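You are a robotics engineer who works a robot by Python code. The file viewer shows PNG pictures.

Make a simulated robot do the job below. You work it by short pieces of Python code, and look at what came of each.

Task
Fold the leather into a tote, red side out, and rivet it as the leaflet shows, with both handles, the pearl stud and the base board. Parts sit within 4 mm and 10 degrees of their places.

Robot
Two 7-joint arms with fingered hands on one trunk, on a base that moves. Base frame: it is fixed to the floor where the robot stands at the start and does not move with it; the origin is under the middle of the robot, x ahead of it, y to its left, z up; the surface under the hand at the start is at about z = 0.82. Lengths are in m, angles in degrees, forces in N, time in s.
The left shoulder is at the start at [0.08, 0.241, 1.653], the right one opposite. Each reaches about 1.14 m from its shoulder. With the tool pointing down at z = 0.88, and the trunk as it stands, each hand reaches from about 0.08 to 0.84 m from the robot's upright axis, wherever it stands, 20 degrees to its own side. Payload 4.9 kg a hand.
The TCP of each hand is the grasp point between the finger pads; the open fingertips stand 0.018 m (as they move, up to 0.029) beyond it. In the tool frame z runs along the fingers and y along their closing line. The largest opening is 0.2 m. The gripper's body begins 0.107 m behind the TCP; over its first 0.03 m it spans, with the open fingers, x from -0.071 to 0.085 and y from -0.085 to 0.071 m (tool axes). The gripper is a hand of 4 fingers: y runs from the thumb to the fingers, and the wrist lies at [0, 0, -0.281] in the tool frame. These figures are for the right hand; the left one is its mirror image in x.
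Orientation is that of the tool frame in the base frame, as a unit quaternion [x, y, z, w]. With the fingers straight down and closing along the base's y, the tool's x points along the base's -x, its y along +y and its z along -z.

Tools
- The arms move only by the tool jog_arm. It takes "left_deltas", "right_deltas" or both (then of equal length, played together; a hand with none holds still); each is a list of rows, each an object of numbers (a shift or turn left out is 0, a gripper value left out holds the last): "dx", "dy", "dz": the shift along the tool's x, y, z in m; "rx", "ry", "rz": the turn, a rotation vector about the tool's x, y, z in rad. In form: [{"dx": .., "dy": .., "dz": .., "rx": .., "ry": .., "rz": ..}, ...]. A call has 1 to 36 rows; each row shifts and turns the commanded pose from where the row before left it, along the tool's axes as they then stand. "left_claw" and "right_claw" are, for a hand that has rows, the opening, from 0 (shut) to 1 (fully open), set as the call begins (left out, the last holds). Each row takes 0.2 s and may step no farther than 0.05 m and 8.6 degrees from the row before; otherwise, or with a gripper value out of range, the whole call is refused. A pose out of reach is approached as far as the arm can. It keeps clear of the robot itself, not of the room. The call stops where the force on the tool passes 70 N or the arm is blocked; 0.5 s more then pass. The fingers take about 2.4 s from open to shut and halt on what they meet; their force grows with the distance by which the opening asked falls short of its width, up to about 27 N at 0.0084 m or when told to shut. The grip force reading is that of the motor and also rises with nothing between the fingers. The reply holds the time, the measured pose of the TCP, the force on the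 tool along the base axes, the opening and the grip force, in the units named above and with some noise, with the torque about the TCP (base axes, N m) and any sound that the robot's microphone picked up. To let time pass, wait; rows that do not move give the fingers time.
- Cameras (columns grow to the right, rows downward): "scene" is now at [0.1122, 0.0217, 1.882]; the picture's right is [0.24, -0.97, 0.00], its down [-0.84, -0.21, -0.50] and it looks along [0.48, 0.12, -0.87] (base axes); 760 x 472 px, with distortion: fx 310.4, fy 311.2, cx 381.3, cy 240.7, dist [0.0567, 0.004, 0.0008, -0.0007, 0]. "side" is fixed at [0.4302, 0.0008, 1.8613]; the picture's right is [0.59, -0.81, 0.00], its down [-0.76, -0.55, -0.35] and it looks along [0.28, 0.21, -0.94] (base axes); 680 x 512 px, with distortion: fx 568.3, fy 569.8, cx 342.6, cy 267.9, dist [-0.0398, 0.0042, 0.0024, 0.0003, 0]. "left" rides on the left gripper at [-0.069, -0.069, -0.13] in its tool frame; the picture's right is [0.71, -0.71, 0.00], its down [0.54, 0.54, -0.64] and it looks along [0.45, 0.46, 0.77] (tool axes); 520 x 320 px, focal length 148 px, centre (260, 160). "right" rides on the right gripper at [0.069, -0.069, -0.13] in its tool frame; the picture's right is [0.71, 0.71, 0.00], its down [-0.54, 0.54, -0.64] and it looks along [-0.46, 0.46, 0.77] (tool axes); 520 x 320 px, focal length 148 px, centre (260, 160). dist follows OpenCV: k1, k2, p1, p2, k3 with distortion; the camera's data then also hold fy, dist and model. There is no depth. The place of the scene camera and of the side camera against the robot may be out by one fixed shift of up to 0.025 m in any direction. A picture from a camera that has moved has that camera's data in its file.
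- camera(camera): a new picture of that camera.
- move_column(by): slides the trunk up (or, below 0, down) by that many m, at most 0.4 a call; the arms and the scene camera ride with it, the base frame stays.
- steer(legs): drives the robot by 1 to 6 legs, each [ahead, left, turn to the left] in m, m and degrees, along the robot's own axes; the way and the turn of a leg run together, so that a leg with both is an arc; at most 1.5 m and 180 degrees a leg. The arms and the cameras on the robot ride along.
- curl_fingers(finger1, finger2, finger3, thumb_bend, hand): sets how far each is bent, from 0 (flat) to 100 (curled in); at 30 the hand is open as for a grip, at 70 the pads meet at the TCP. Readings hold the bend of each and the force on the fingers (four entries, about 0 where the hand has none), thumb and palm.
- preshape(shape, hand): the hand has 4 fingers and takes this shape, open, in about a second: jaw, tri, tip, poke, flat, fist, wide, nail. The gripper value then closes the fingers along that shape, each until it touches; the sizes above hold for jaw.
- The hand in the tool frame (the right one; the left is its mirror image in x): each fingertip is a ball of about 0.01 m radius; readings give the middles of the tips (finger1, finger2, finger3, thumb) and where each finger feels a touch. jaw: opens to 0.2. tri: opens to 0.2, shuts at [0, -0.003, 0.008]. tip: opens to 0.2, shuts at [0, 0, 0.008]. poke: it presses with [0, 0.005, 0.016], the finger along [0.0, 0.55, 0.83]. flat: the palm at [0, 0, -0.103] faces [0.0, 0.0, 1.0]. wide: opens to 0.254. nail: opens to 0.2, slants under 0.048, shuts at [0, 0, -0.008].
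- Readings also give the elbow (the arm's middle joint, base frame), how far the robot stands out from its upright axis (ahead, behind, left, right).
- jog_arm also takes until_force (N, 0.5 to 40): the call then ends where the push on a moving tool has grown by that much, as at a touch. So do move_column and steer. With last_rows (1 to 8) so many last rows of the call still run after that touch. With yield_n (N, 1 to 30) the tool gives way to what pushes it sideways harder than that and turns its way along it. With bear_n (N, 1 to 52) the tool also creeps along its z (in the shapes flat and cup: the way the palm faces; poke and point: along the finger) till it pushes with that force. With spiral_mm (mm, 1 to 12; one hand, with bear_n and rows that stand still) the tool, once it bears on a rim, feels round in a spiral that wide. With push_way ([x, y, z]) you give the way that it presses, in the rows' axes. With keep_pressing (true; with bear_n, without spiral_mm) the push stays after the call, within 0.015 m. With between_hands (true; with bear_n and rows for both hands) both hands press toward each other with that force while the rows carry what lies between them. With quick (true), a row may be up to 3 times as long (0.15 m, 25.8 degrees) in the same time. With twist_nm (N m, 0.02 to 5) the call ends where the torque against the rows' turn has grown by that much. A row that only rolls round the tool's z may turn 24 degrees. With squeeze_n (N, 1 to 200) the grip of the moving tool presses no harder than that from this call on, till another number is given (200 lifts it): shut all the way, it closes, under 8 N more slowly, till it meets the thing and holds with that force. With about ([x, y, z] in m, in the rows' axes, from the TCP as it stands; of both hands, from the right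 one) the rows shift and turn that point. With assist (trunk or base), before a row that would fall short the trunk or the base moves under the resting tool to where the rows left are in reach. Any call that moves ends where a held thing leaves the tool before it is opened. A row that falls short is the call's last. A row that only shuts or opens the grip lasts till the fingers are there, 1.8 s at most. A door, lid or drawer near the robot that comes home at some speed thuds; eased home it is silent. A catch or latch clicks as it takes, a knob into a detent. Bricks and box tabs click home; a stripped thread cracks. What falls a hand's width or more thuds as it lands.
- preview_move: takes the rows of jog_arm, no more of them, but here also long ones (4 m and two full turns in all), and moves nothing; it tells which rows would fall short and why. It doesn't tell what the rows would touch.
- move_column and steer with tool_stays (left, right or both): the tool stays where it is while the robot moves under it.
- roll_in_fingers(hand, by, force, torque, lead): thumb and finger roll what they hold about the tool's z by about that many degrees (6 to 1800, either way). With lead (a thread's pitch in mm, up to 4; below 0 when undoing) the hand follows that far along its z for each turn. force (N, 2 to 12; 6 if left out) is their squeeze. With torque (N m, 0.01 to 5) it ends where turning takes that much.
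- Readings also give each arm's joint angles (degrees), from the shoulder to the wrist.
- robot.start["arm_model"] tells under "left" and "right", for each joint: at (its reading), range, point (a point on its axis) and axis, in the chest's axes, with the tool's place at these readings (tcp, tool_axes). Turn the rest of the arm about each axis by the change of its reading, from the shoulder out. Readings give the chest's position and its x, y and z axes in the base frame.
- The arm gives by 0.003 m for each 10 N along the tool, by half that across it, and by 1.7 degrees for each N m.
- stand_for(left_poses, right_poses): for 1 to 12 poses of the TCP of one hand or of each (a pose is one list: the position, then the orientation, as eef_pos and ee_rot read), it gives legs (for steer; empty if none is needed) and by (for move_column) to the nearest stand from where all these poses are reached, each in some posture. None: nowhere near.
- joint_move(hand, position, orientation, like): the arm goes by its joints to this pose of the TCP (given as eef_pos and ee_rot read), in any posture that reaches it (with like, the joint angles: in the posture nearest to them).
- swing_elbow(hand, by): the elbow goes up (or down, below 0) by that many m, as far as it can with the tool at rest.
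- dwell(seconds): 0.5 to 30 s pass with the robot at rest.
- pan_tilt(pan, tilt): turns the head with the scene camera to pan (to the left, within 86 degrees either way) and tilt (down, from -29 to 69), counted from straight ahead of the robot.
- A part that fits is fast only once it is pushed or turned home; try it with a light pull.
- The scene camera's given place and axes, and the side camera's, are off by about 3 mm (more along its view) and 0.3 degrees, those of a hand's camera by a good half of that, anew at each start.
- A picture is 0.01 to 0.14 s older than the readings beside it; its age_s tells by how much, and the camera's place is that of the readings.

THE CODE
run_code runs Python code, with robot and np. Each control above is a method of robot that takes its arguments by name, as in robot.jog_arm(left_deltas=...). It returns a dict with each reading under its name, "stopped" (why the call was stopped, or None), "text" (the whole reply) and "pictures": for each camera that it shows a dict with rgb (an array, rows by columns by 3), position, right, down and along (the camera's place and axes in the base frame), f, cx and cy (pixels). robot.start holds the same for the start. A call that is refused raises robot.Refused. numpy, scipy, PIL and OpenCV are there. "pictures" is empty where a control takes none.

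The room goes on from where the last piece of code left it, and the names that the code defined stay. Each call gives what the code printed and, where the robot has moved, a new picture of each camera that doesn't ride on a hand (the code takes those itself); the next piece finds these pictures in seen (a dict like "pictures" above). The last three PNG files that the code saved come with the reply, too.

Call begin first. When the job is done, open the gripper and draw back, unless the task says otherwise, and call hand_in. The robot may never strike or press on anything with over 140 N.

Request:
begin()

```text
The code runs in /workdir/runs/start0.
t: 0.0
left_eef_pos: [0.3937, 0.4376, 1.0561]
left_ee_rot: [0.0, 1.0, 0.0, -0.001]
left_ft_force: [-0.1, -0.1, -1.0]
left_ft_torque: [0.0, -0.01, 0.01]
left_gripper_width: 0.1998
left_gripper_force: 0.1
left_shape: jaw
left_bend: [30.0, 30.0, 30.0, 30.0]
left_finger forces: [0.0, 0.1, 0.1, 0.1, 0.1, 0.0]
left_fingertips: [[-0.1094, -0.0008, 0.0078], [-0.0003, 0.1105, 0.0085], [0.1097, 0.0001, 0.0078], [0.0001, -0.1101, 0.0079]]
left_joint angles: [28.5, -8.8, 3.3, 123.2, 0.6, -114.3, 58.5]
left_elbow: [0.0575, 0.2269, 1.206]
right_eef_pos: [0.5839, 0.0597, 1.1059]
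right_ee_rot: [0.0, 1.0, -0.001, 0.0]
right_ft_force: [-1.3, 0.0, -0.1]
right_ft_torque: [-0.03, -0.01, -0.01]
right_gripper_width: 0.1995
right_gripper_force: 0.2
right_shape: jaw
right_bend: [30.0, 30.0, 30.0, 30.0]
right_finger forces: [0.1, 0.0, 0.1, 0.0, 0.1, 0.0]
right_fingertips: [[0.1099, -0.0004, 0.0082], [-0.0002, 0.1086, 0.0087], [-0.1089, 0.0, 0.008], [0.0001, -0.1096, 0.0082]]
right_joint angles: [-39.9, 20.4, 11.7, 95.4, -4.5, -115.3, -63.1]
right_elbow: [0.2346, -0.1225, 1.2457]
trunk travel left (down, up): [-0.671, 0.169]
robot x, y, heading: [-0.0026, -0.0005, -0.2]
stands out: [0.705, 0.3, 0.558, 0.349]
chest position: [0.0045, 0.0025, 1.653]
chest axes: [[1.0, 0.0, -0.0027], [0.0, 1.0, -0.0014], [0.0027, 0.0014, 1.0]]
head pan, tilt: [14.0, 59.9]
at 0 s; pictures: scene, side
```

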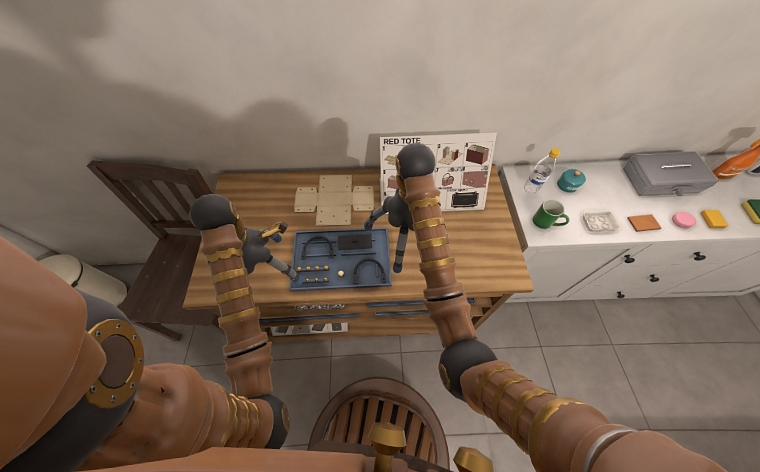

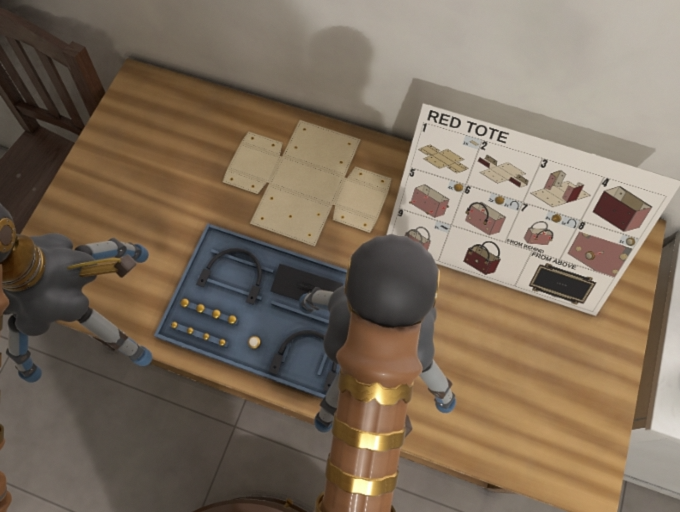

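```python
import json, os
from PIL import Image
print(os.getcwd())
print({k:(v if k not in('pictures','text') else None) for k,v in robot.start.items()})
print([m for m in dir(robot) if not m.startswith('_')])
for c in ['left','right','side']:
    r=robot.camera(camera=c)
    p=r['pictures'][c]
    print(c,{k:v for k,v in p.items() if k!='rgb'})
    im=Image.fromarray(p['rgb']); im=im.resize((im.width*2,im.height*2),Image.LANCZOS); im.save(f'{c}.png')
```

```text
/workdir/runs/start0
{'stopped': None, 'text': None, 't': 0.0, 'left_eef_pos': [0.3937, 0.4376, 1.0561], 'left_ee_rot': [0.0, 1.0, 0.0, -0.001], 'left_ft_force': [-0.1, -0.1, -1.0], 'left_ft_torque': [0.0, -0.01, 0.01], 'left_gripper_width': 0.1998, 'left_gripper_force': 0.1, 'left_shape': 'jaw', 'left_bend': [30.0, 30.0, 30.0, 30.0], 'left_finger forces': [0.0, 0.1, 0.1, 0.1, 0.1, 0.0], 'left_fingertips': [[-0.1094, -0.0008, 0.0078], [-0.0003, 0.1105, 0.0085], [0.1097, 0.0001, 0.0078], [0.0001, -0.1101, 0.0079]], 'left_joint angles': [28.5, -8.8, 3.3, 123.2, 0.6, -114.3, 58.5], 'left_elbow': [0.0575, 0.2269, 1.206], 'right_eef_pos': [0.5839, 0.0597, 1.1059], 'right_ee_rot': [0.0, 1.0, -0.001, 0.0], 'right_ft_force': [-1.3, 0.0, -0.1], 'right_ft_torque': [-0.03, -0.01, -0.01], 'right_gripper_width': 0.1995, 'right_gripper_force': 0.2, 'right_shape': 'jaw', 'right_bend': [30.0, 30.0, 30.0, 30.0], 'right_finger forces': [0.1, 0.0, 0.1, 0.0, 0.1, 0.0], 'right_fingertips': [[0.1099, -0.0004, 0.0082], [-0.0002, 0.1086, 0.0087], [-0.1089, 0.0, 0.008], [0.0001, -0.1096, 0.0082]], 'right_joint angles': [-39.9, 20.4, 11.7, 95.4, -4.5, -115.3, -63.1], 'right_elbow': [0.2346, -0.1225, 1.2457], 'trunk travel left (down, up)': [-0.671, 0.169], 'robot x, y, heading': [-0.0026, -0.0005, -0.2], 'stands out': [0.705, 0.3, 0.558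, 0.349], 'chest position': [0.0045, 0.0025, 1.653], 'chest axes': [[1.0, 0.0, -0.0027], [0.0, 1.0, -0.0014], [0.0027, 0.0014, 1.0]], 'head pan, tilt': [14.0, 59.9], 'pictures': None, 'arm_model': {'left': {'at': [28.51, -8.75, 3.28, 123.16, 0.58, -114.31, 58.49], 'range': [[-107.0, 107.0], [-66.0, 124.0], [-147.0, 147.0], [2.0, 147.0], [-164.0, 164.0], [-115.0, 115.0], [-172.0, 172.0]], 'point': [[0.0752, 0.2385, 0.111], [0.0755, 0.2387, 0.0007], [0.0579, 0.2291, -0.132], [0.0517, 0.2284, -0.4477], [0.1685, 0.3006, -0.4304], [0.3861, 0.434, -0.3135], [0.3864, 0.4342, -0.3835]], 'axis': [[-0.0027, -0.0014, 1.0], [0.4773, -0.8788, 0.0001], [0.131, 0.0713, 0.9888], [0.5263, -0.8503, -0.0084], [-0.775, -0.4756, -0.4162], [0.5227, -0.8525, 0.0008], [-0.0046, -0.0018, 1.0]], 'slides': [False, False, False, False, False, False, False], 'tcp': [0.3874, 0.4346, -0.5942], 'tool_axes': [[-1.0, 0.0, -0.0046], [0.0, 1.0, 0.0018], [0.0046, 0.0018, -1.0]]}, 'right': {'at': [-39.92, 20.43, 11.75, 95.4, -4.53, -115.29, -63.05], 'range': [[-107.0, 107.0], [-66.0, 124.0], [-147.0, 147.0], [2.0, 147.0], [-164.0, 164.0], [-115.0, 115.0], [-172.0, 172.0]], 'point': [[0.0752, -0.2433, 0.1103], [0.0755, -0.2432, 0.0], [0.1117, -0.213, -0.1256], [0.2309, -0.1245, -0.4043], [0.3515, -0.0595, -0.3846], [0.5772, 0.0553, -0.2635], [0.5775, 0.0554, -0.3335]], 'axis': [[0.0027, 0.0014, -1.0], [0.6417, -0.767, 0.0007], [0.2703, 0.2253, -0.936], [0.4821, -0.8732, -0.0709], [0.8042, 0.409, 0.4313], [0.4532, -0.8914, 0.0003], [0.0043, 0.0018, -1.0]], 'slides': [False, False, False, False, False, False, False], 'tcp': [0.5784, 0.0558, -0.5442], 'tool_axes': [[-1.0, 0.0, -0.0043], [0.0, 1.0, 0.0018], [0.0043, 0.0018, -1.0]]}}}
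['Refused', 'start']
left {'position': array([0.4627, 0.368 , 1.1846]), 'right': array([-0.707 , -0.7072,  0.001 ]), 'down': array([-0.541 ,  0.5418,  0.6432]), 'along': array([-0.4554,  0.4543, -0.7657]), 'f': 148.2, 'cx': 260.0, 'cy': 160.0, 'age_s': 0.045}
right {'position': array([ 0.5155, -0.0111,  1.2345]), 'right': array([-7.067e-01,  7.075e-01, -5.000e-04]), 'down': array([0.5418, 0.5417, 0.6427]), 'along': array([ 0.455 ,  0.4539, -0.7661]), 'f': 148.2, 'cx': 260.0, 'cy': 160.0, 'age_s': 0.03}
side {'position': array([4.3020e-01, 8.0000e-04, 1.8613e+00]), 'right': array([ 0.5917, -0.8062,  0.    ]), 'down': array([-0.7553, -0.5544, -0.3495]), 'along': array([ 0.2818,  0.2068, -0.9369]), 'f': 568.3, 'cx': 342.6, 'cy': 267.9, 'fy': 569.8, 'dist': array([-0.0398,  0.0042,  0.0024,  0.0003,  0.    ]), 'model': 'radial', 'age_s': 0.093}
at 0 s; pictures: left.png, right.png, side.png
```

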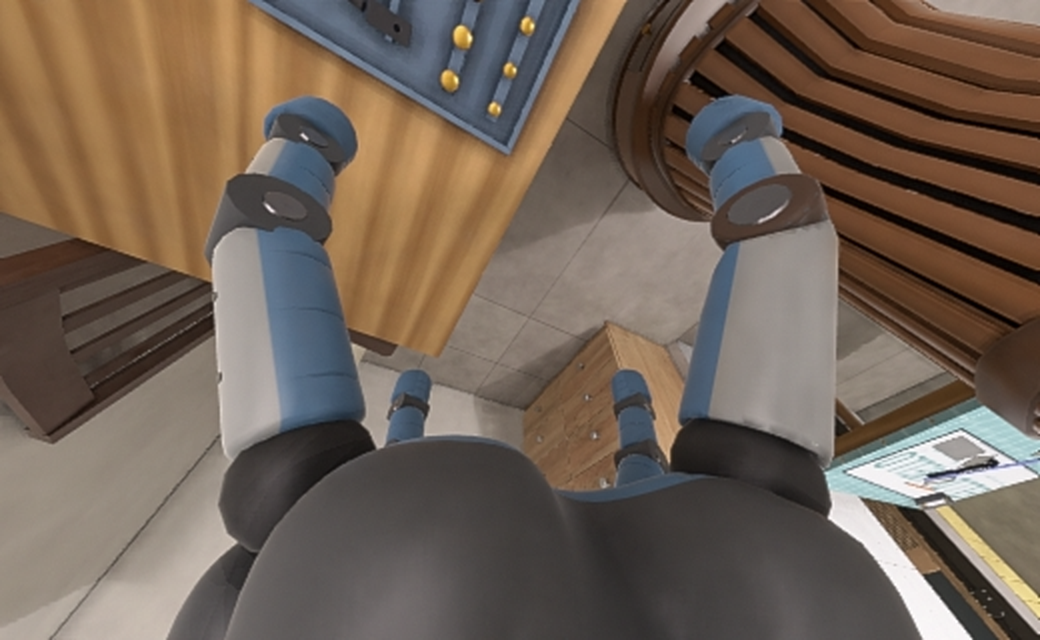

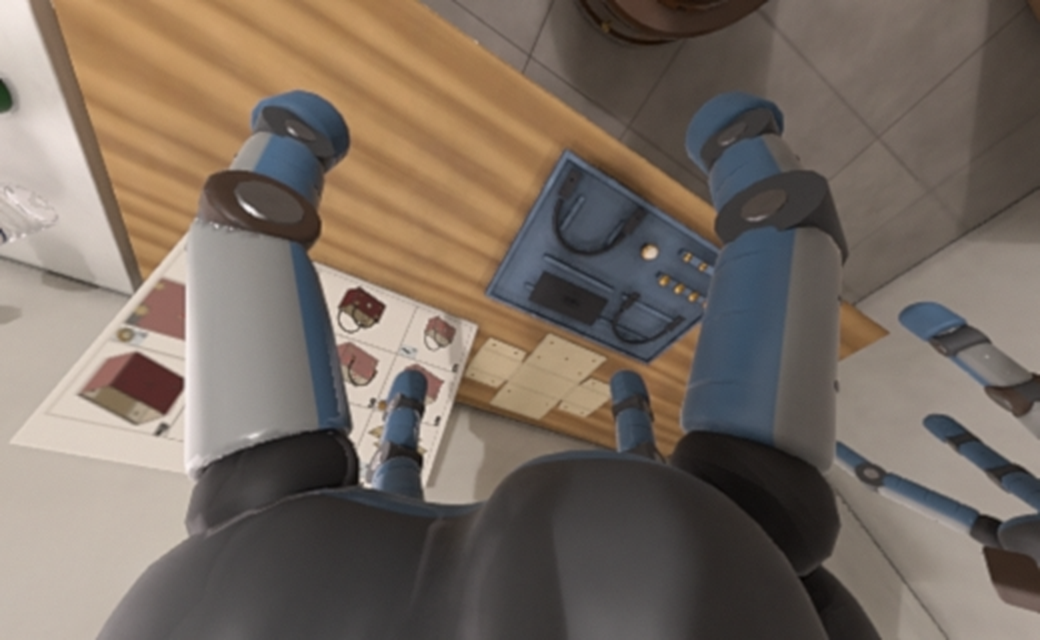

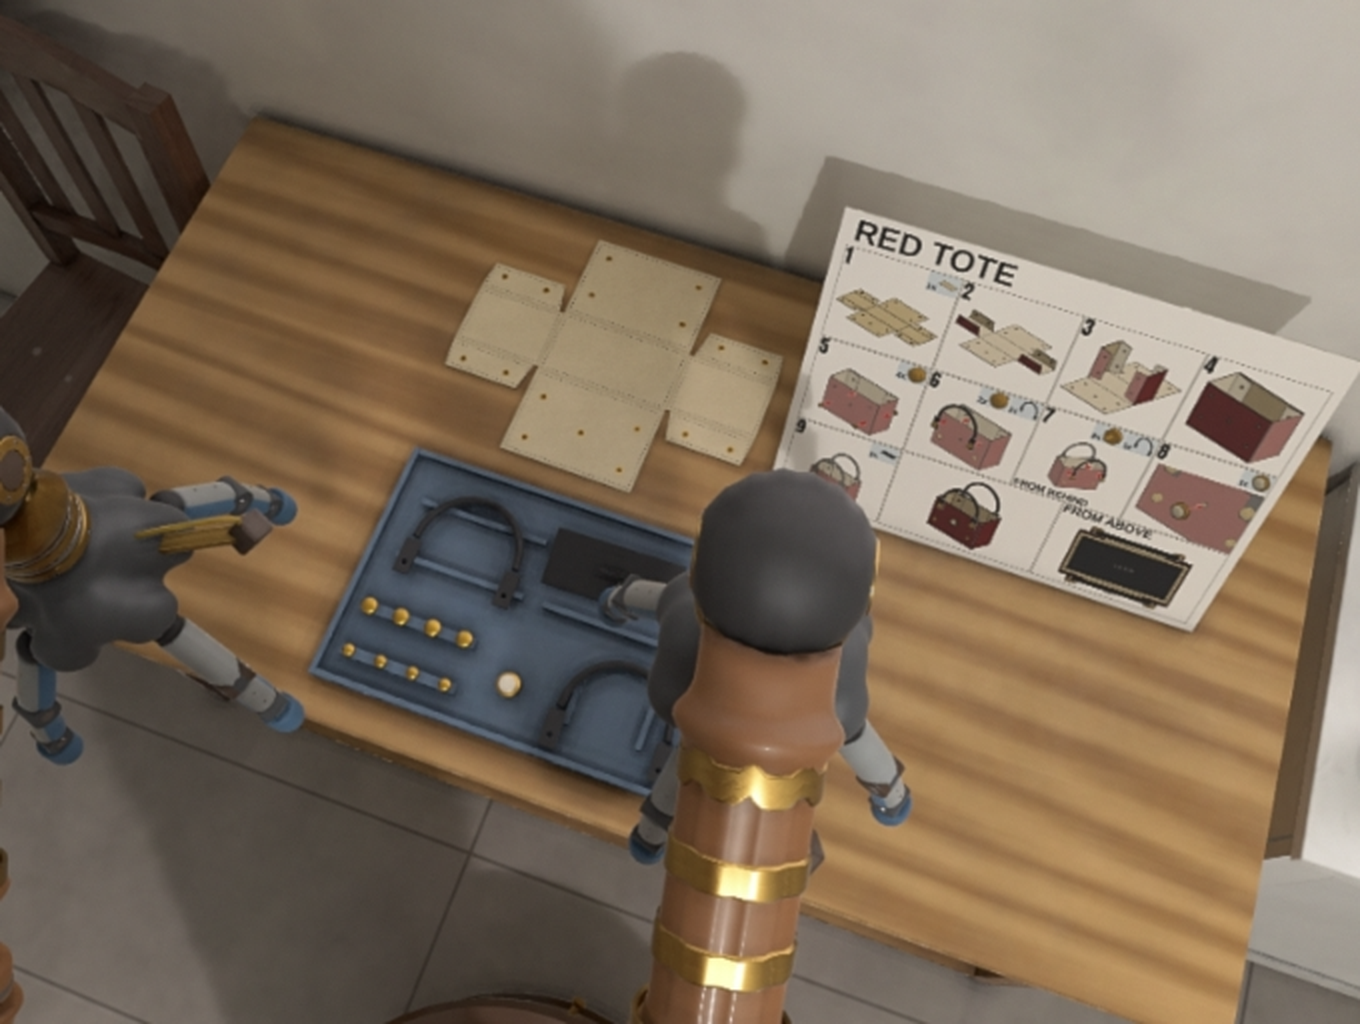

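```python
helpers = r'''
import numpy as np, cv2
from PIL import Image, ImageDraw
from scipy.spatial.transform import Rotation as Rot
np.set_printoptions(precision=4, suppress=True, linewidth=160)
class S: pass
st=S(); st.r=robot.start; st.cmd={}
def upd(r):
    if 'left_eef_pos' in r: st.r=r
    return r
def pose(h,r=None):
    r=r or st.r
    return np.array(r[h+'_eef_pos']),Rot.from_quat(r[h+'_ee_rot'])
def Kd(p):
    K=np.array([[p['f'],0,p['cx']],[0,p.get('fy',p['f']),p['cy']],[0,0,1.]])
    d=np.array(p.get('dist',np.zeros(5)),float)
    return K,d
def Rc(p): return np.array([p['right'],p['down'],p['along']]).T
def ray(p,uv):
    K,d=Kd(p)
    n=cv2.undistortPoints(np.array(uv,float).reshape(-1,1,2),K,d).reshape(-1,2)
    v=np.c_[n,np.ones(len(n))]@Rc(p).T
    return v/np.linalg.norm(v,axis=1,keepdims=True)
def hit(p,uv,z):
    v=ray(p,uv); o=np.array(p['position'])
    return o+v*((z-o[2])/v[:,2])[:,None]
def hitplane(p,uv,p0,n):
    v=ray(p,uv); o=np.array(p['position']); n=np.array(n)
    return o+v*(((np.array(p0)-o)@n)/(v@n))[:,None]
def proj(p,X):
    K,d=Kd(p)
    Xc=(np.array(X,float).reshape(-1,3)-p['position'])@Rc(p)
    uv,_=cv2.projectPoints(Xc,np.zeros(3),np.zeros(3),K,d)
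    return uv.reshape(-1,2)
def tri(obs):
    A=np.zeros((3,3));b=np.zeros(3)
    for p,uv in obs:
        v=ray(p,uv)[0];M=np.eye(3)-np.outer(v,v);A+=M;b+=M@p['position']
    X=np.linalg.solve(A,b)
    return X,[float(np.linalg.norm(proj(p,X)[0]-uv)) for p,uv in obs]
def cam(c,n=1):
    ps=[]
    for i in range(n):
        r=robot.camera(camera=c); ps.append(r['pictures'][c])
    p=dict(ps[-1])
    if n>1:
        p['rgb']=np.mean([q['rgb'].astype(float) for q in ps],0).round().astype(np.uint8)
        for k in ('position','right','down','along'): p[k]=np.mean([q[k] for q in ps],0)
    return p
def show(p,name,box=None,s=3,grid=0,marks=None,gain=1):
    rgb=p['rgb'] if isinstance(p,dict) else p
    if gain!=1: rgb=(255*(rgb/255.)**(1/gain)).astype(np.uint8)
    im=Image.fromarray(rgb)
    if box is None: box=(0,0,im.width,im.height)
    box=tuple(int(b) for b in box)
    im=im.crop(box); im=im.resize((int(im.width*s),int(im.height*s)),Image.BICUBIC)
    d=ImageDraw.Draw(im)
    if grid:
        for u in range((box[0]//grid+1)*grid,box[2],grid):
            x=(u-box[0]+.5)*s; d.line([x,0,x,8],fill=(255,255,0)); d.text((x+2,8),str(u),fill=(255,255,0))
            for v in range((box[1]//grid+1)*grid,box[3],grid):
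                y=(v-box[1]+.5)*s; d.line([x-2,y,x+2,y],fill=(0,255,255)); d.line([x,y-2,x,y+2],fill=(0,255,255))
        for v in range((box[1]//grid+1)*grid,box[3],grid):
            y=(v-box[1]+.5)*s; d.line([0,y,8,y],fill=(255,255,0)); d.text((10,y-5),str(v),fill=(255,255,0))
    if marks is not None:
        for m in marks:
            x=(m[0]-box[0]+.5)*s;y=(m[1]-box[1]+.5)*s
            d.line([x-5,y,x+5,y],fill=(0,255,0)); d.line([x,y-5,x,y+5],fill=(0,255,0))
    im.save(name+'.png')
def brief(r,hs=('left','right')):
    out='t=%.1f stopped=%s'%(r.get('t',-1),r.get('stopped'))
    for h in hs:
        if h+'_eef_pos' in r:
            out+='\n %s p=%s q=%s F=%s w=%.4f gf=%.1f J=%s'%(h,r[h+'_eef_pos'],r[h+'_ee_rot'],r[h+'_ft_force'],r[h+'_gripper_width'],r[h+'_gripper_force'],r.get(h+'_joint angles'))
    for l in r['text'].split('\n'):
        if any(w in l.lower() for w in ('sound','click','heard','thud','short','note')): out+='\n  >>'+l
    print(out)
def rows_between(p0,R0,p1,R1,step=0.04,ang=8,n=None):
    rv=(R0.inv()*R1).as_rotvec()
    if n is None: n=max(1,int(np.ceil(max(np.linalg.norm(p1-p0)/step,np.degrees(np.linalg.norm(rv))/ang))))
    rows=[]
    for i in range(n):
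        Ri=R0*Rot.from_rotvec(rv*i/n)
        d=Ri.inv().apply((p1-p0)/n)
        rows.append(dict(dx=float(d[0]),dy=float(d[1]),dz=float(d[2]),rx=float(rv[0]/n),ry=float(rv[1]/n),rz=float(rv[2]/n)))
    return rows
'''
open('helpers.py','w').write(helpers); exec(helpers)
side=cam('side',4); scene=cam('scene',2)
print('table',hit(side,[(130,58),(663,218),(20,232)],0.82))
print('leather',hit(side,[(299,120),(360,139),(315,245),(250,222),(223,182),(248,132),(391,177),(370,232)],0.82))
print('tray',hit(side,[(207,225),(156,335)],0.835))
print('leaflet foot',hit(side,[(596,315),(440,263)],0.82))
print(tri([(side,(423,104)),(scene,(380,135))]),tri([(side,(679,180)),(scene,(497,133))]),tri([(side,(596,315)),(scene,(485,209))]))
print(tri([(side,(299,120)),(scene,(320,175))]),tri([(side,(315,245)),(scene,(351,225))]))
show(side,'a',(380,90,680,330),5)
```

```text
table [[ 0.8692  0.9304  0.82  ]
 [ 1.2205 -0.2337  0.82  ]
 [ 0.4189  0.8056  0.82  ]]
leather [[0.9636 0.51   0.82  ]
 [1.0027 0.3747 0.82  ]
 [0.75   0.3035 0.82  ]
 [0.7124 0.4399 0.82  ]
 [0.7497 0.5439 0.82  ]
 [0.8745 0.5801 0.82  ]
 [0.9657 0.2687 0.82  ]
 [0.8376 0.2317 0.82  ]]
tray [[0.6526 0.4987 0.835 ]
 [0.4276 0.4282 0.835 ]]
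leaflet foot [[ 0.9532 -0.2161  0.82  ]
 [ 0.8649  0.0825  0.82  ]]
(array([0.952 , 0.2307, 1.1172]), [3.052424954407151, 1.370724471740227]) (array([ 1.0892, -0.1653,  1.093 ]), [0.2106506194527121, 0.09721613153471659]) (array([ 0.9424, -0.2103,  0.8413]), [0.7728978080351223, 0.3423269000927635])
(array([0.9601, 0.5093, 0.8289]), [1.570684803229735, 0.7643307582794161]) (array([0.7528, 0.3073, 0.8116]), [0.6772692579637044, 0.3165790972973246])
at 0 s; pictures: a.png
```

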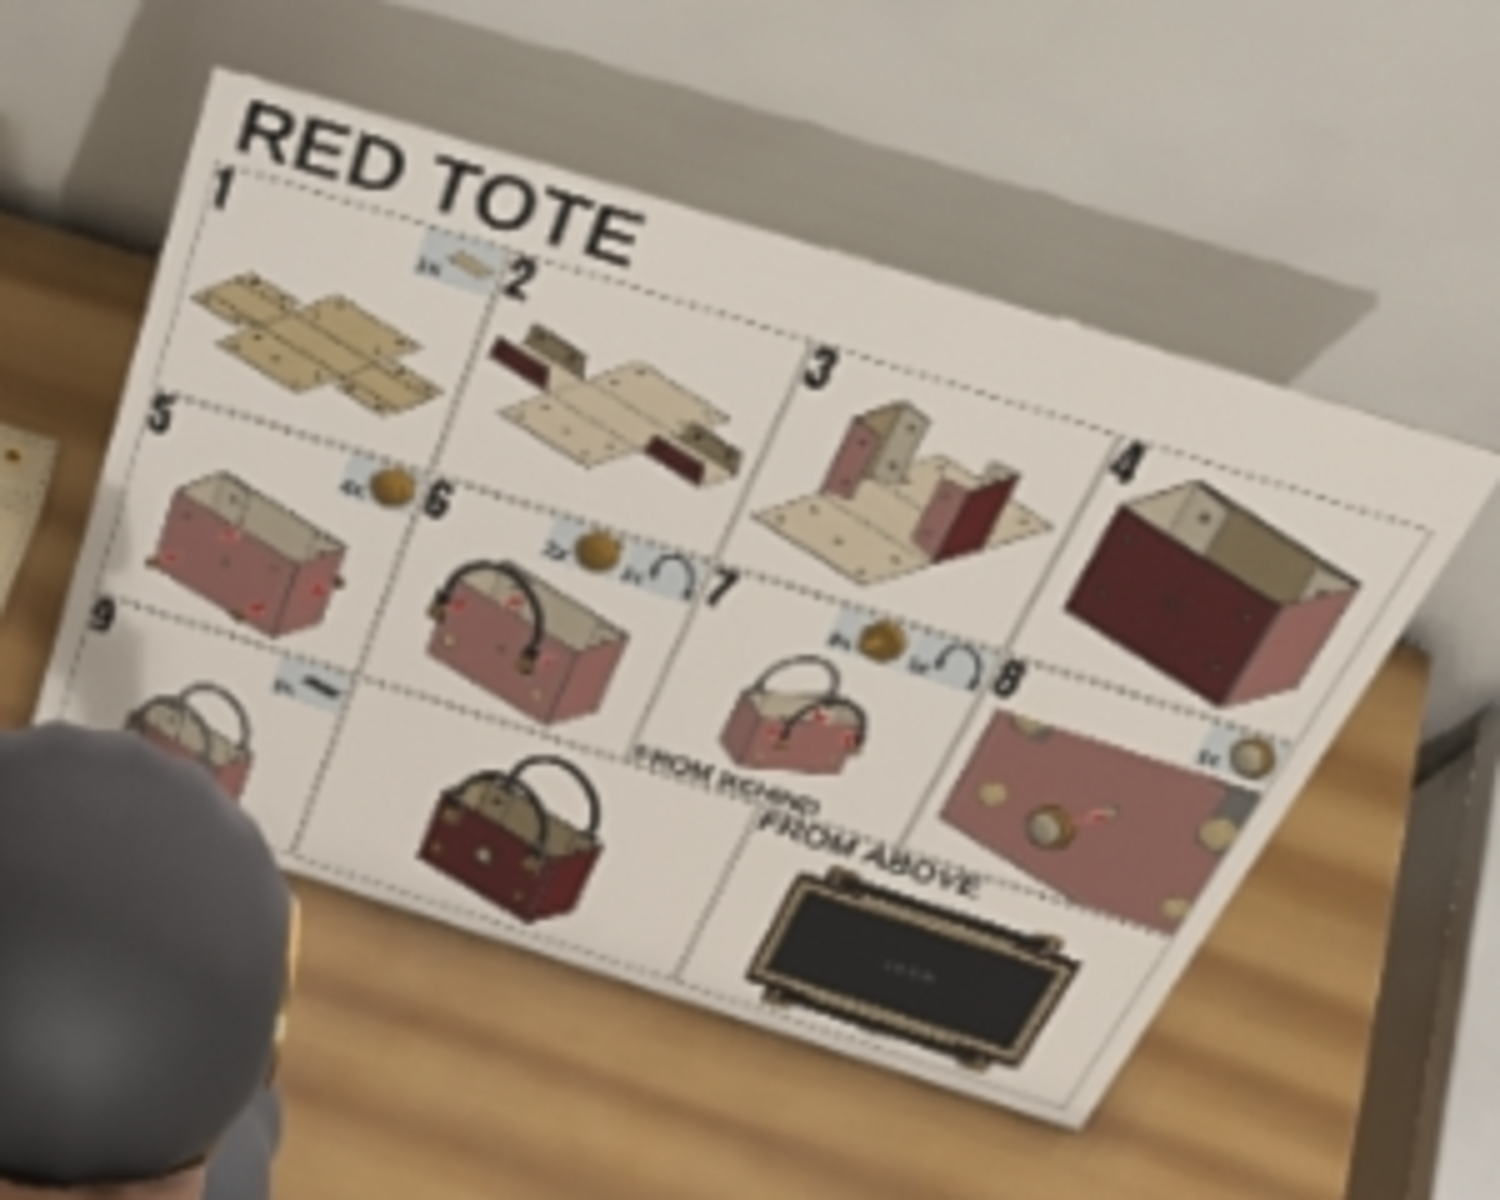

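```python
show(scene,'a',(160,120,560,472),3,grid=20)
show(side,'b',(130,90,430,420),4,grid=20)
print('front edge scene',hit(scene,[(184,307),(300,302),(400,298),(532,290)],0.82))
print('front edge side',hit(side,[(170,368),(300,412),(420,458),(600,511)],0.82))
```

```text
front edge scene [[ 0.2883  0.7633  0.82  ]
 [ 0.3959  0.387   0.82  ]
 [ 0.4947  0.0476  0.82  ]
 [ 0.6406 -0.4026  0.82  ]]
front edge side [[ 0.3971  0.3711  0.82  ]
 [ 0.4771  0.1298  0.82  ]
 [ 0.5389 -0.0869  0.82  ]
 [ 0.648  -0.3841  0.82  ]]
at 0 s; pictures: a.png, b.png
```

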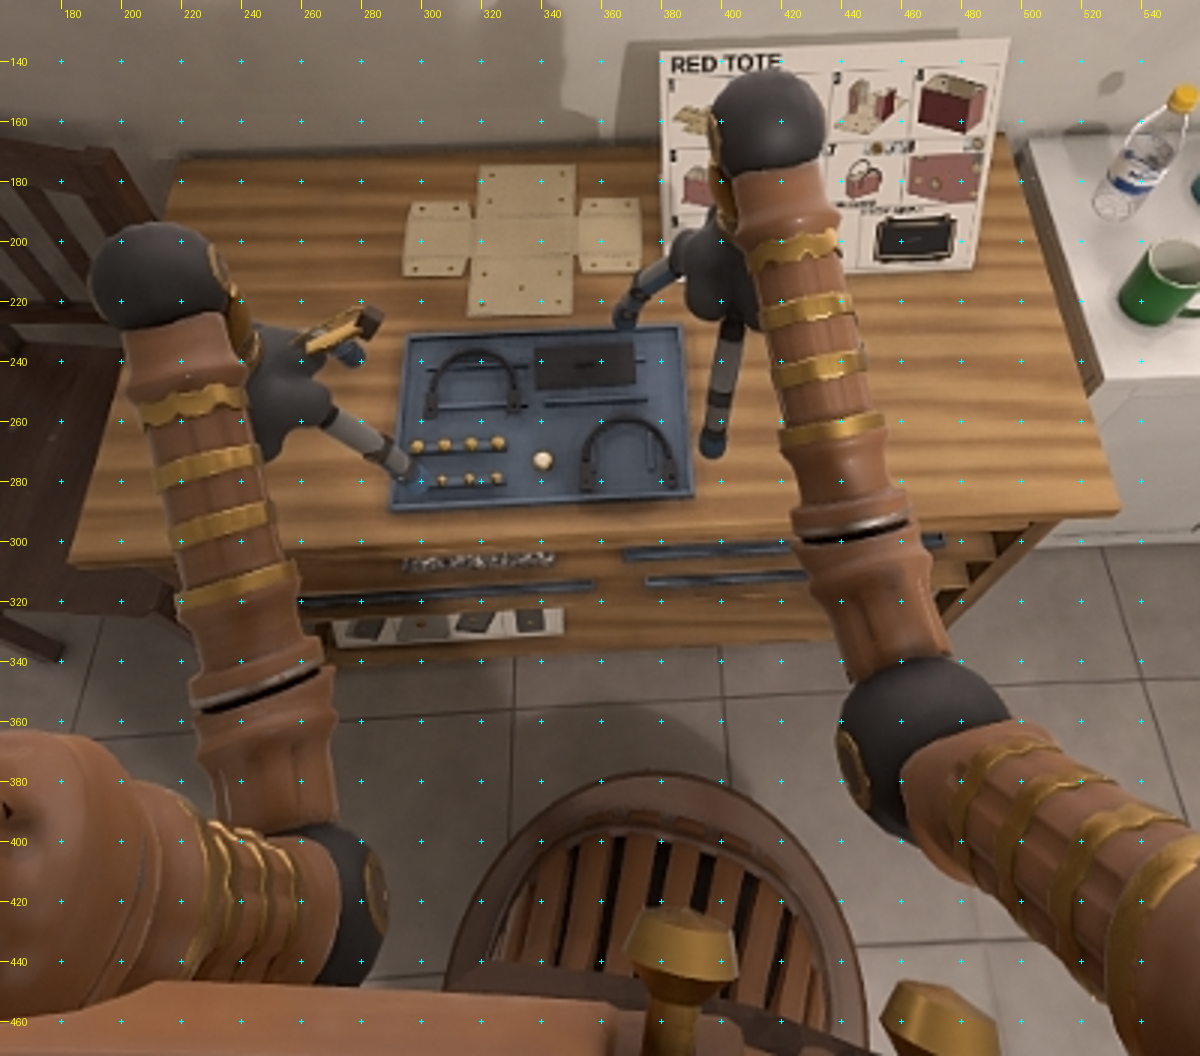

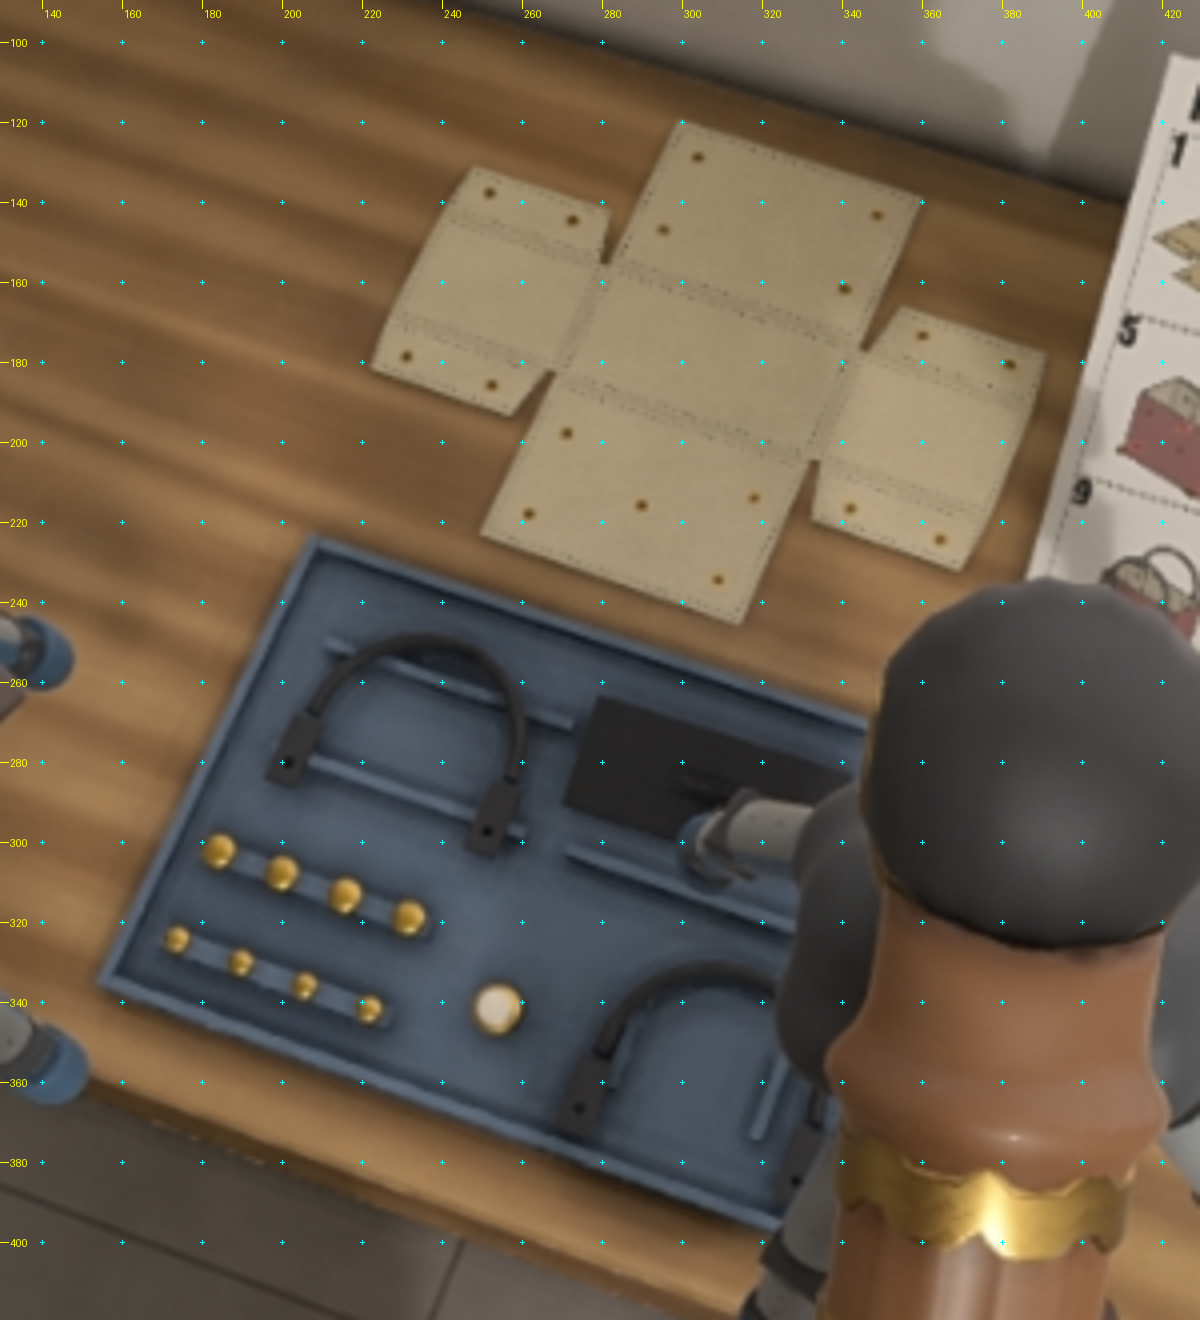

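```python
r=upd(robot.steer(legs=[[0,0,17.0],[0.0,0.16,0],[0.13,0,0]]))
print(r['text'])
r=upd(robot.pan_tilt(pan=0,tilt=58))
```

```text
t: 4.1
left_eef_pos: [0.324, 0.7315, 1.0561]
left_ee_rot: [-0.149, 0.989, -0.001, -0.001]
left_ft_force: [1.0, 0.5, 0.4]
left_ft_torque: [0.0, -0.02, 0.0]
left_gripper_width: 0.1998
left_gripper_force: 0.0
left_shape: jaw
left_bend: [30.0, 30.0, 30.0, 30.0]
left_finger forces: [0.0, 0.1, 0.0, 0.0, 0.0, 0.1]
left_fingertips: [[-0.1094, -0.0008, 0.0078], [-0.0003, 0.1105, 0.0085], [0.1097, 0.0001, 0.0078], [0.0001, -0.1101, 0.0079]]
left_joint angles: [28.5, -8.6, 3.3, 123.1, 0.6, -114.4, 58.5]
left_elbow: [0.0609, 0.4327, 1.2055]
right_eef_pos: [0.62, 0.4271, 1.105]
right_ee_rot: [-0.149, 0.989, -0.001, -0.002]
right_ft_force: [-0.8, -0.3, 0.4]
right_ft_torque: [0.03, 0.03, 0.0]
right_gripper_width: 0.1995
right_gripper_force: 0.1
right_shape: jaw
right_bend: [30.0, 30.0, 30.0, 30.0]
right_finger forces: [0.0, 0.0, 0.1, 0.0, 0.1, 0.0]
right_fingertips: [[0.1099, -0.0004, 0.0082], [-0.0002, 0.1086, 0.0087], [-0.1089, 0.0, 0.008], [0.0001, -0.1096, 0.0082]]
right_joint angles: [-39.8, 20.6, 11.8, 95.2, -4.6, -115.3, -63.1]
right_elbow: [0.3366, 0.1527, 1.246]
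trunk travel left (down, up): [-0.671, 0.169]
robot x, y, heading: [0.0743, 0.1992, 16.8]
stands out: [0.707, 0.3, 0.558, 0.349]
chest position: [0.0809, 0.2007, 1.6519]
chest axes: [[0.9557, 0.2945, -0.004], [-0.2945, 0.9557, -0.0013], [0.0034, 0.0024, 1.0]]
head pan, tilt: [14.0, 59.9]
at 5 s; pictures: scene, side
```

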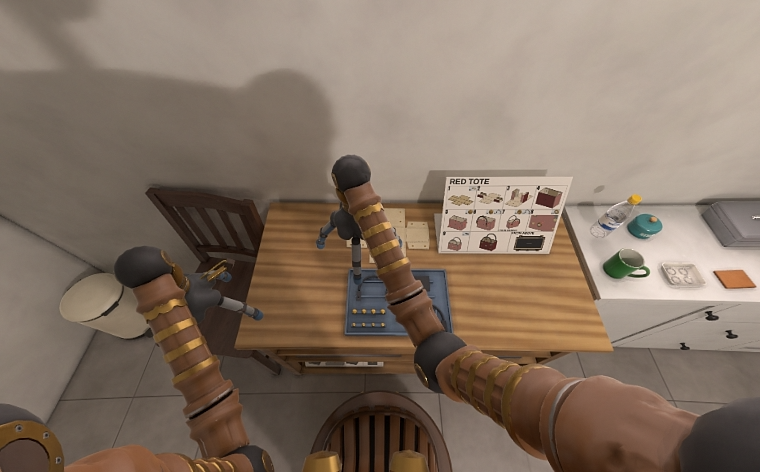

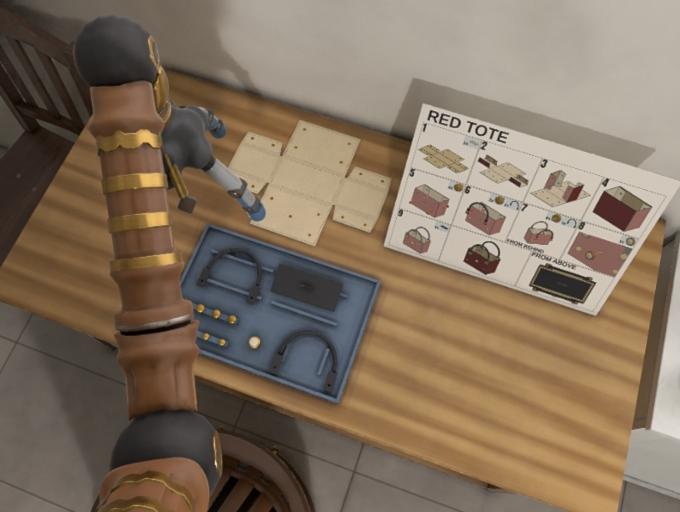

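```python
h2=r'''
TH=np.radians(16.8); RT=Rot.from_euler('z',TH); RTi=RT.inv()
_cam0=globals().get('_cam0',cam)
def toT(p):
    p=dict(p)
    for k in ('position','right','down','along'): p[k]=RTi.apply(np.array(p[k],float))
    return p
def cam(c,n=1): return toT(_cam0(c,n))
def TP(h,r=None):
    p,R=pose(h,r); return RTi.apply(p),RTi*R
def FT(h,r=None):
    r=r or st.r; return RTi.apply(r[h+'_ft_force'])
def mkR(z,y):
    z=np.array(z,float);z/=np.linalg.norm(z);y=np.array(y,float);y=y-z*(y@z);y/=np.linalg.norm(y)
    return Rot.from_matrix(np.array([np.cross(y,z),y,z]).T)
def brief(r=None,hs=('left','right')):
    r=r or st.r
    if isinstance(hs,str): hs=(hs,)
    out='t=%.1f stopped=%s'%(r.get('t',-1),r.get('stopped'))
    for h in hs:
        p,R=TP(h,r);M=R.as_matrix()
        out+='\n %s p=%s z=%s y=%s F=%s w=%.4f gf=%.1f ff=%s J=%s'%(h,p,M[:,2].round(3),M[:,1].round(3),FT(h,r).round(1),r[h+'_gripper_width'],r[h+'_gripper_force'],r.get(h+'_finger forces'),np.round(r.get(h+'_joint angles')).astype(int))
    known=('t:','left_','right_','trunk travel','robot x','stands out','chest ','head pan')
    for l in r['text'].split('\n'):
        if l.strip() and not l.startswith(known): out+='\n  >>'+l
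    print(out)
def notes(r):
    known=('t:','left_','right_','trunk travel','robot x','stands out','chest ','head pan')
    for l in r['text'].split('\n'):
        if l.strip() and not l.startswith(known): print('  >>'+l)
def path_rows(h,wps,step=0.04,ang=8):
    p0,R0=TP(h);rows=[]
    for w in wps:
        p1=np.array(w[0],float) if w[0] is not None else p0
        R1=w[1] if w[1] is not None else R0
        rows+=rows_between(p0,R0,p1,R1,step,ang); p0,R0=p1,R1
    return rows
def play(h,rows,**kw):
    r=None
    for i in range(0,len(rows),36):
        k=dict(kw)
        if 'claw' in k: k[h+'_claw']=k.pop('claw')
        r=upd(robot.jog_arm(**{h+'_deltas':rows[i:i+36]},**k)); notes(r)
        if r['stopped']: break
    return r
def go(h,p=None,R=None,step=0.04,ang=8,fix=0,**kw):
    p0,R0=TP(h)
    p=p0 if p is None else np.array(p,float); R=R0 if R is None else R
    r=play(h,path_rows(h,[(p,R)],step,ang),**kw)
    for i in range(fix):
        if r['stopped']: break
        q,Q=TP(h)
        if np.linalg.norm(q-p)<0.0005 and (Q.inv()*R).magnitude()<0.005: break
        r=play(h,path_rows(h,[(p,R)],step,ang))
    return r
def rel(h,d,step=0.04,n=None,**kw):
    p0,R0=TP(h)
    return play(h,rows_between(p0,R0,p0+np.array(d,float),R0,step,8,n),**kw)
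def prev(h,wps):
    rows=path_rows(h,wps,0.15,25)
    r=robot.preview_move(**{h+'_deltas':rows}); print(r['text']); return r
def jm(h,p,R,like=None):
    kw={} if like is None else dict(like=[float(a) for a in like])
    r=upd(robot.joint_move(hand=h,position=RT.apply(p).tolist(),orientation=(RT*R).as_quat().tolist(),**kw)); notes(r); return r
def claw(h,w,n=3,**kw):
    return play(h,[dict(dx=0)]*n,claw=float(np.clip(w/0.2,0,1)),**kw)
def shape(h,s):
    r=upd(robot.preshape(shape=s,hand=h)); notes(r); return r
def tips(h):
    p,R=TP(h); return p+R.apply(np.array(st.r[h+'_fingertips']))
'''
open('h2.py','w').write(h2); exec(h2)
side=cam('side',4); scene=cam('scene',4)
show(scene,'a',(320,160,600,350),5,grid=20)
show(side,'b',(130,90,430,420),4,grid=20)
for a,b in [((423,104),(445,176)),((679,180),(573,176)),((596,315),(550,253)),((385,246),(437,252))]:
    print(tri([(side,a),(scene,b)]))
brief()
```

```text
(array([ 1.0177, -0.0523,  1.069 ]), [3.126842031465052, 1.4569767753511933])
(array([ 0.9993, -0.4735,  1.0905]), [1.3929235090189016, 0.6625556922220636])
(array([ 0.8487, -0.4778,  0.8299]), [1.6657015166715894, 0.8773765875370306])
(array([ 0.8652, -0.0539,  0.7968]), [2.8220167659176885, 1.4293593762030452])
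t=5.3 stopped=None
 left p=[0.5211 0.6069 1.0561] z=[-0.    -0.002 -1.   ] y=[-0.006  1.    -0.002] F=[-0.1  0.1 -0.9] w=0.1998 gf=0.0 ff=[0.0, 0.0, 0.1, 0.0, 0.0, 0.1] J=[  28   -9    3  123    1 -114   58]
 right p=[0.7144 0.2292 1.1062] z=[-0.004 -0.001 -1.   ] y=[-0.006  1.    -0.001] F=[ 0.   0.5 -0.2] w=0.1995 gf=0.1 ff=[0.0, 0.1, 0.0, 0.0, 0.0, 0.0] J=[ -40   20   12   95   -5 -115  -63]
at 5 s; pictures: a.png, b.png
```

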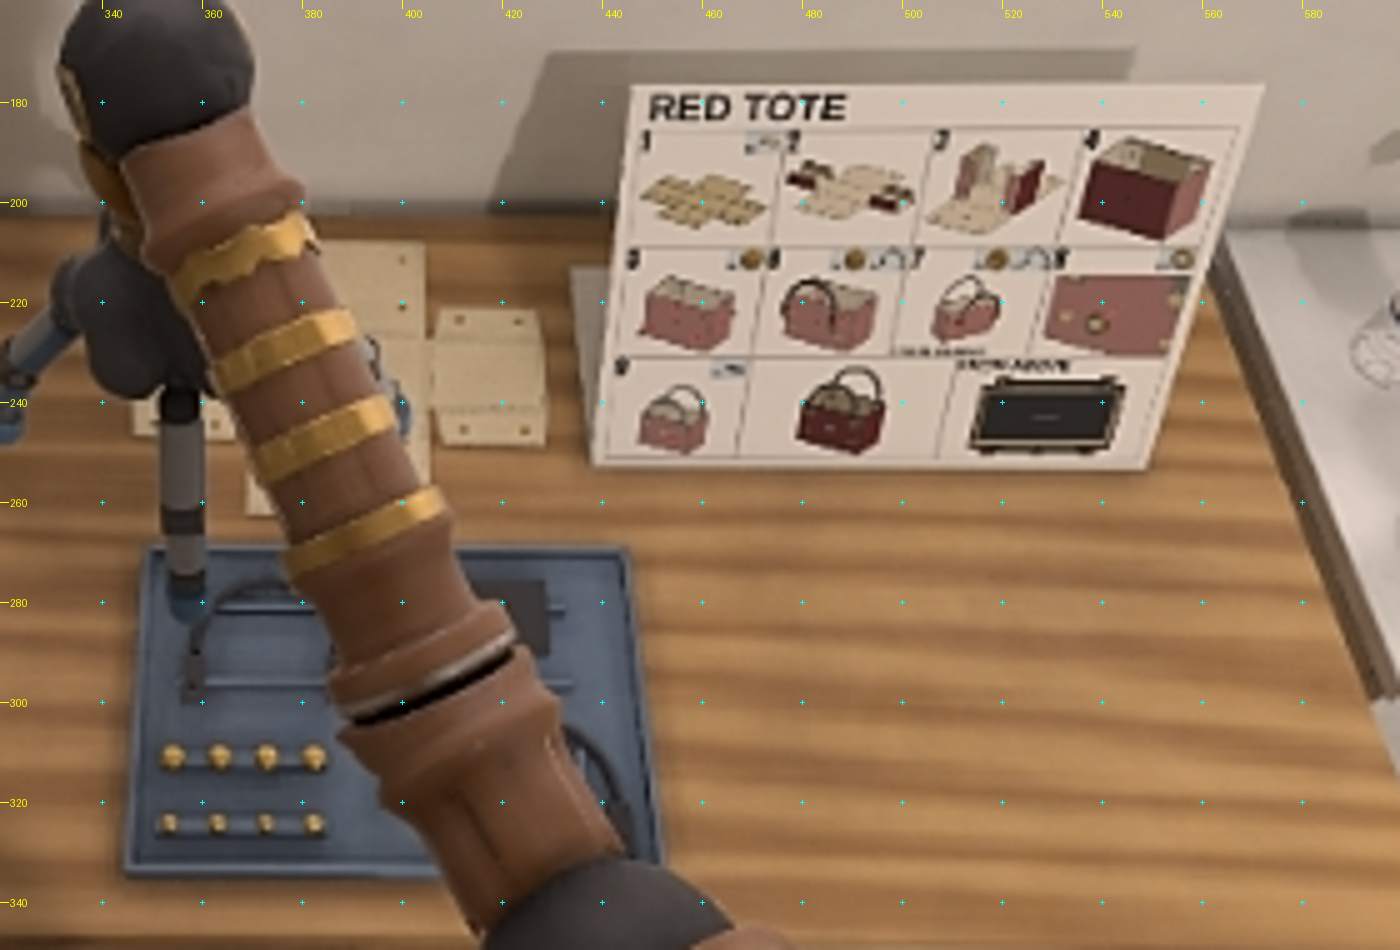

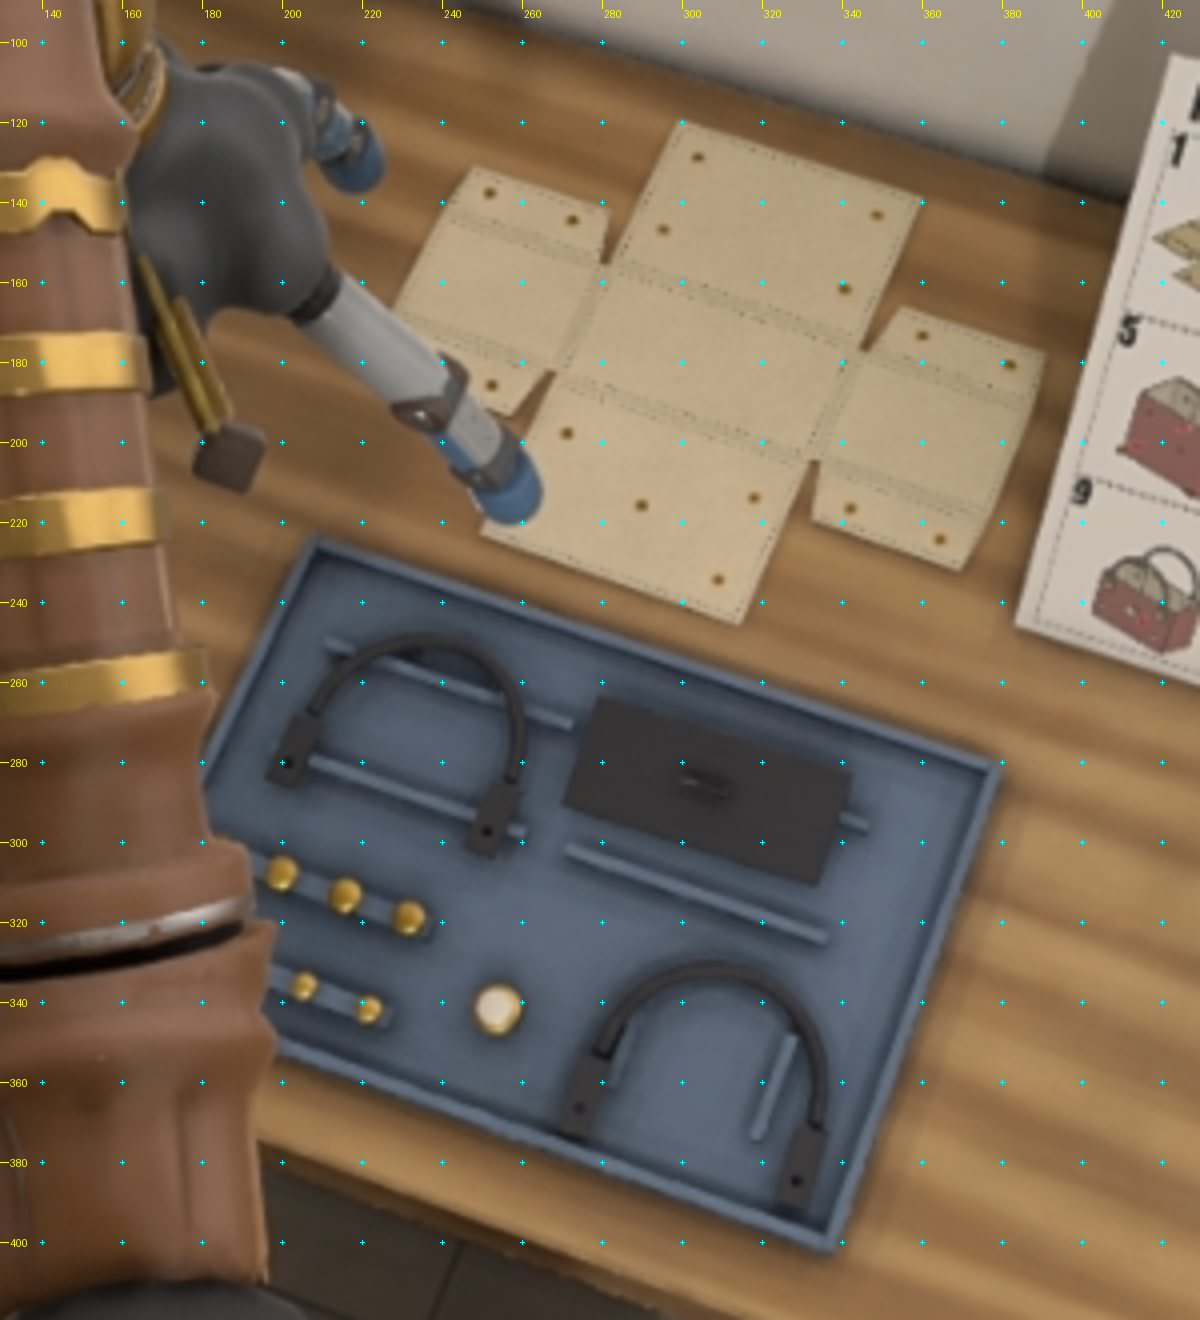

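```python
nL=np.array([0.866,0,-0.5]); upL=np.array([0.5,0,0.866]); P0L=np.array([0.853,0,0.82])
def PL(s,v): return P0L+s*upL+np.array([0,v,0])
Rl=mkR(nL,upL*0.707+np.array([0,0.707,0]))
print(Rl.apply([0.069,-0.069,-0.13]))
R0=TP('right')[1]
wps=[((0.70,-0.2,1.09),R0),(PL(0.19,-0.2)-0.10*nL,Rl)]
prev('right',wps)
```

```text
[-0.1614 -0.     -0.0195]
every row is in reach
right fingertips at the last pose, as now bent (base frame): [[0.83, 0.121, 0.964], [0.904, 0.143, 1.098], [0.948, -0.005, 1.097], [0.875, -0.027, 0.963]]
at 5 s; pictures: scene, side
```

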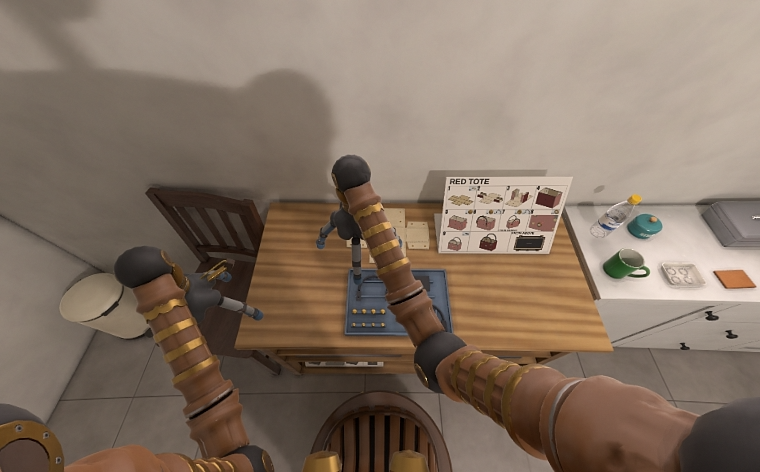

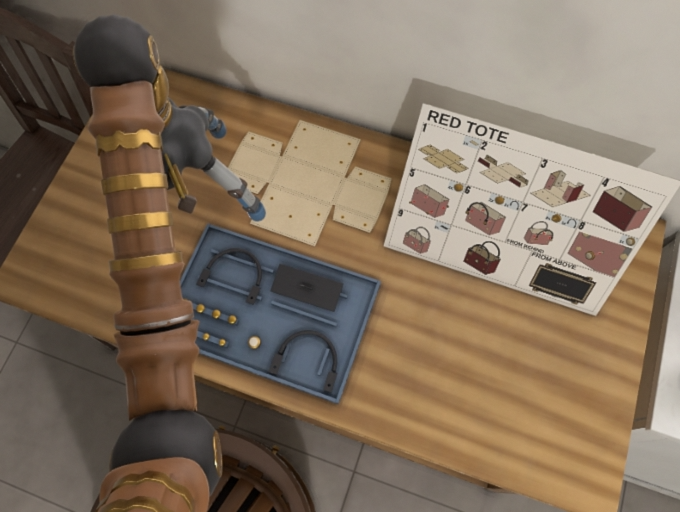

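```python
r=play('right',path_rows('right',wps)); brief(r,'right')
def rect(p,o,ex,ey,W,H,res=0.0004):
    xs=np.arange(0,W,res);ys=np.arange(0,H,res)
    X,Y=np.meshgrid(xs,ys)
    P=np.array(o)+X[...,None]*np.array(ex)+Y[...,None]*np.array(ey)
    uv=proj(p,P.reshape(-1,3)).reshape(X.shape+(2,)).astype(np.float32)
    beh=((P-p['position'])@p['along'])<0.01
    uv[beh]=-10
    return cv2.remap(p['rgb'],uv[...,0],uv[...,1],cv2.INTER_CUBIC)
p=cam('right',4); show(p,'a',s=2.5)
show(rect(p,PL(0.32,-0.03),(0,-1,0),-upL,0.46,0.34),'b',s=1)
```

```text
>>right joints allow a turn about the tool's z of: [350.0, -80.0]
t=11.0 stopped=None
 right p=[ 0.8611 -0.2019  1.0347] z=[ 0.866 -0.002 -0.499] y=[0.354 0.708 0.611] F=[-0.5 -0.3  0.3] w=0.1995 gf=0.0 ff=[0.0, 0.0, 0.0, 0.0, 0.1, 0.0] J=[ -66   27  113   96   30  -51 -115]
  >>right joints allow a turn about the tool's z of: [350.0, -80.0]
at 11 s; pictures: scene, side, a.png, b.png
```

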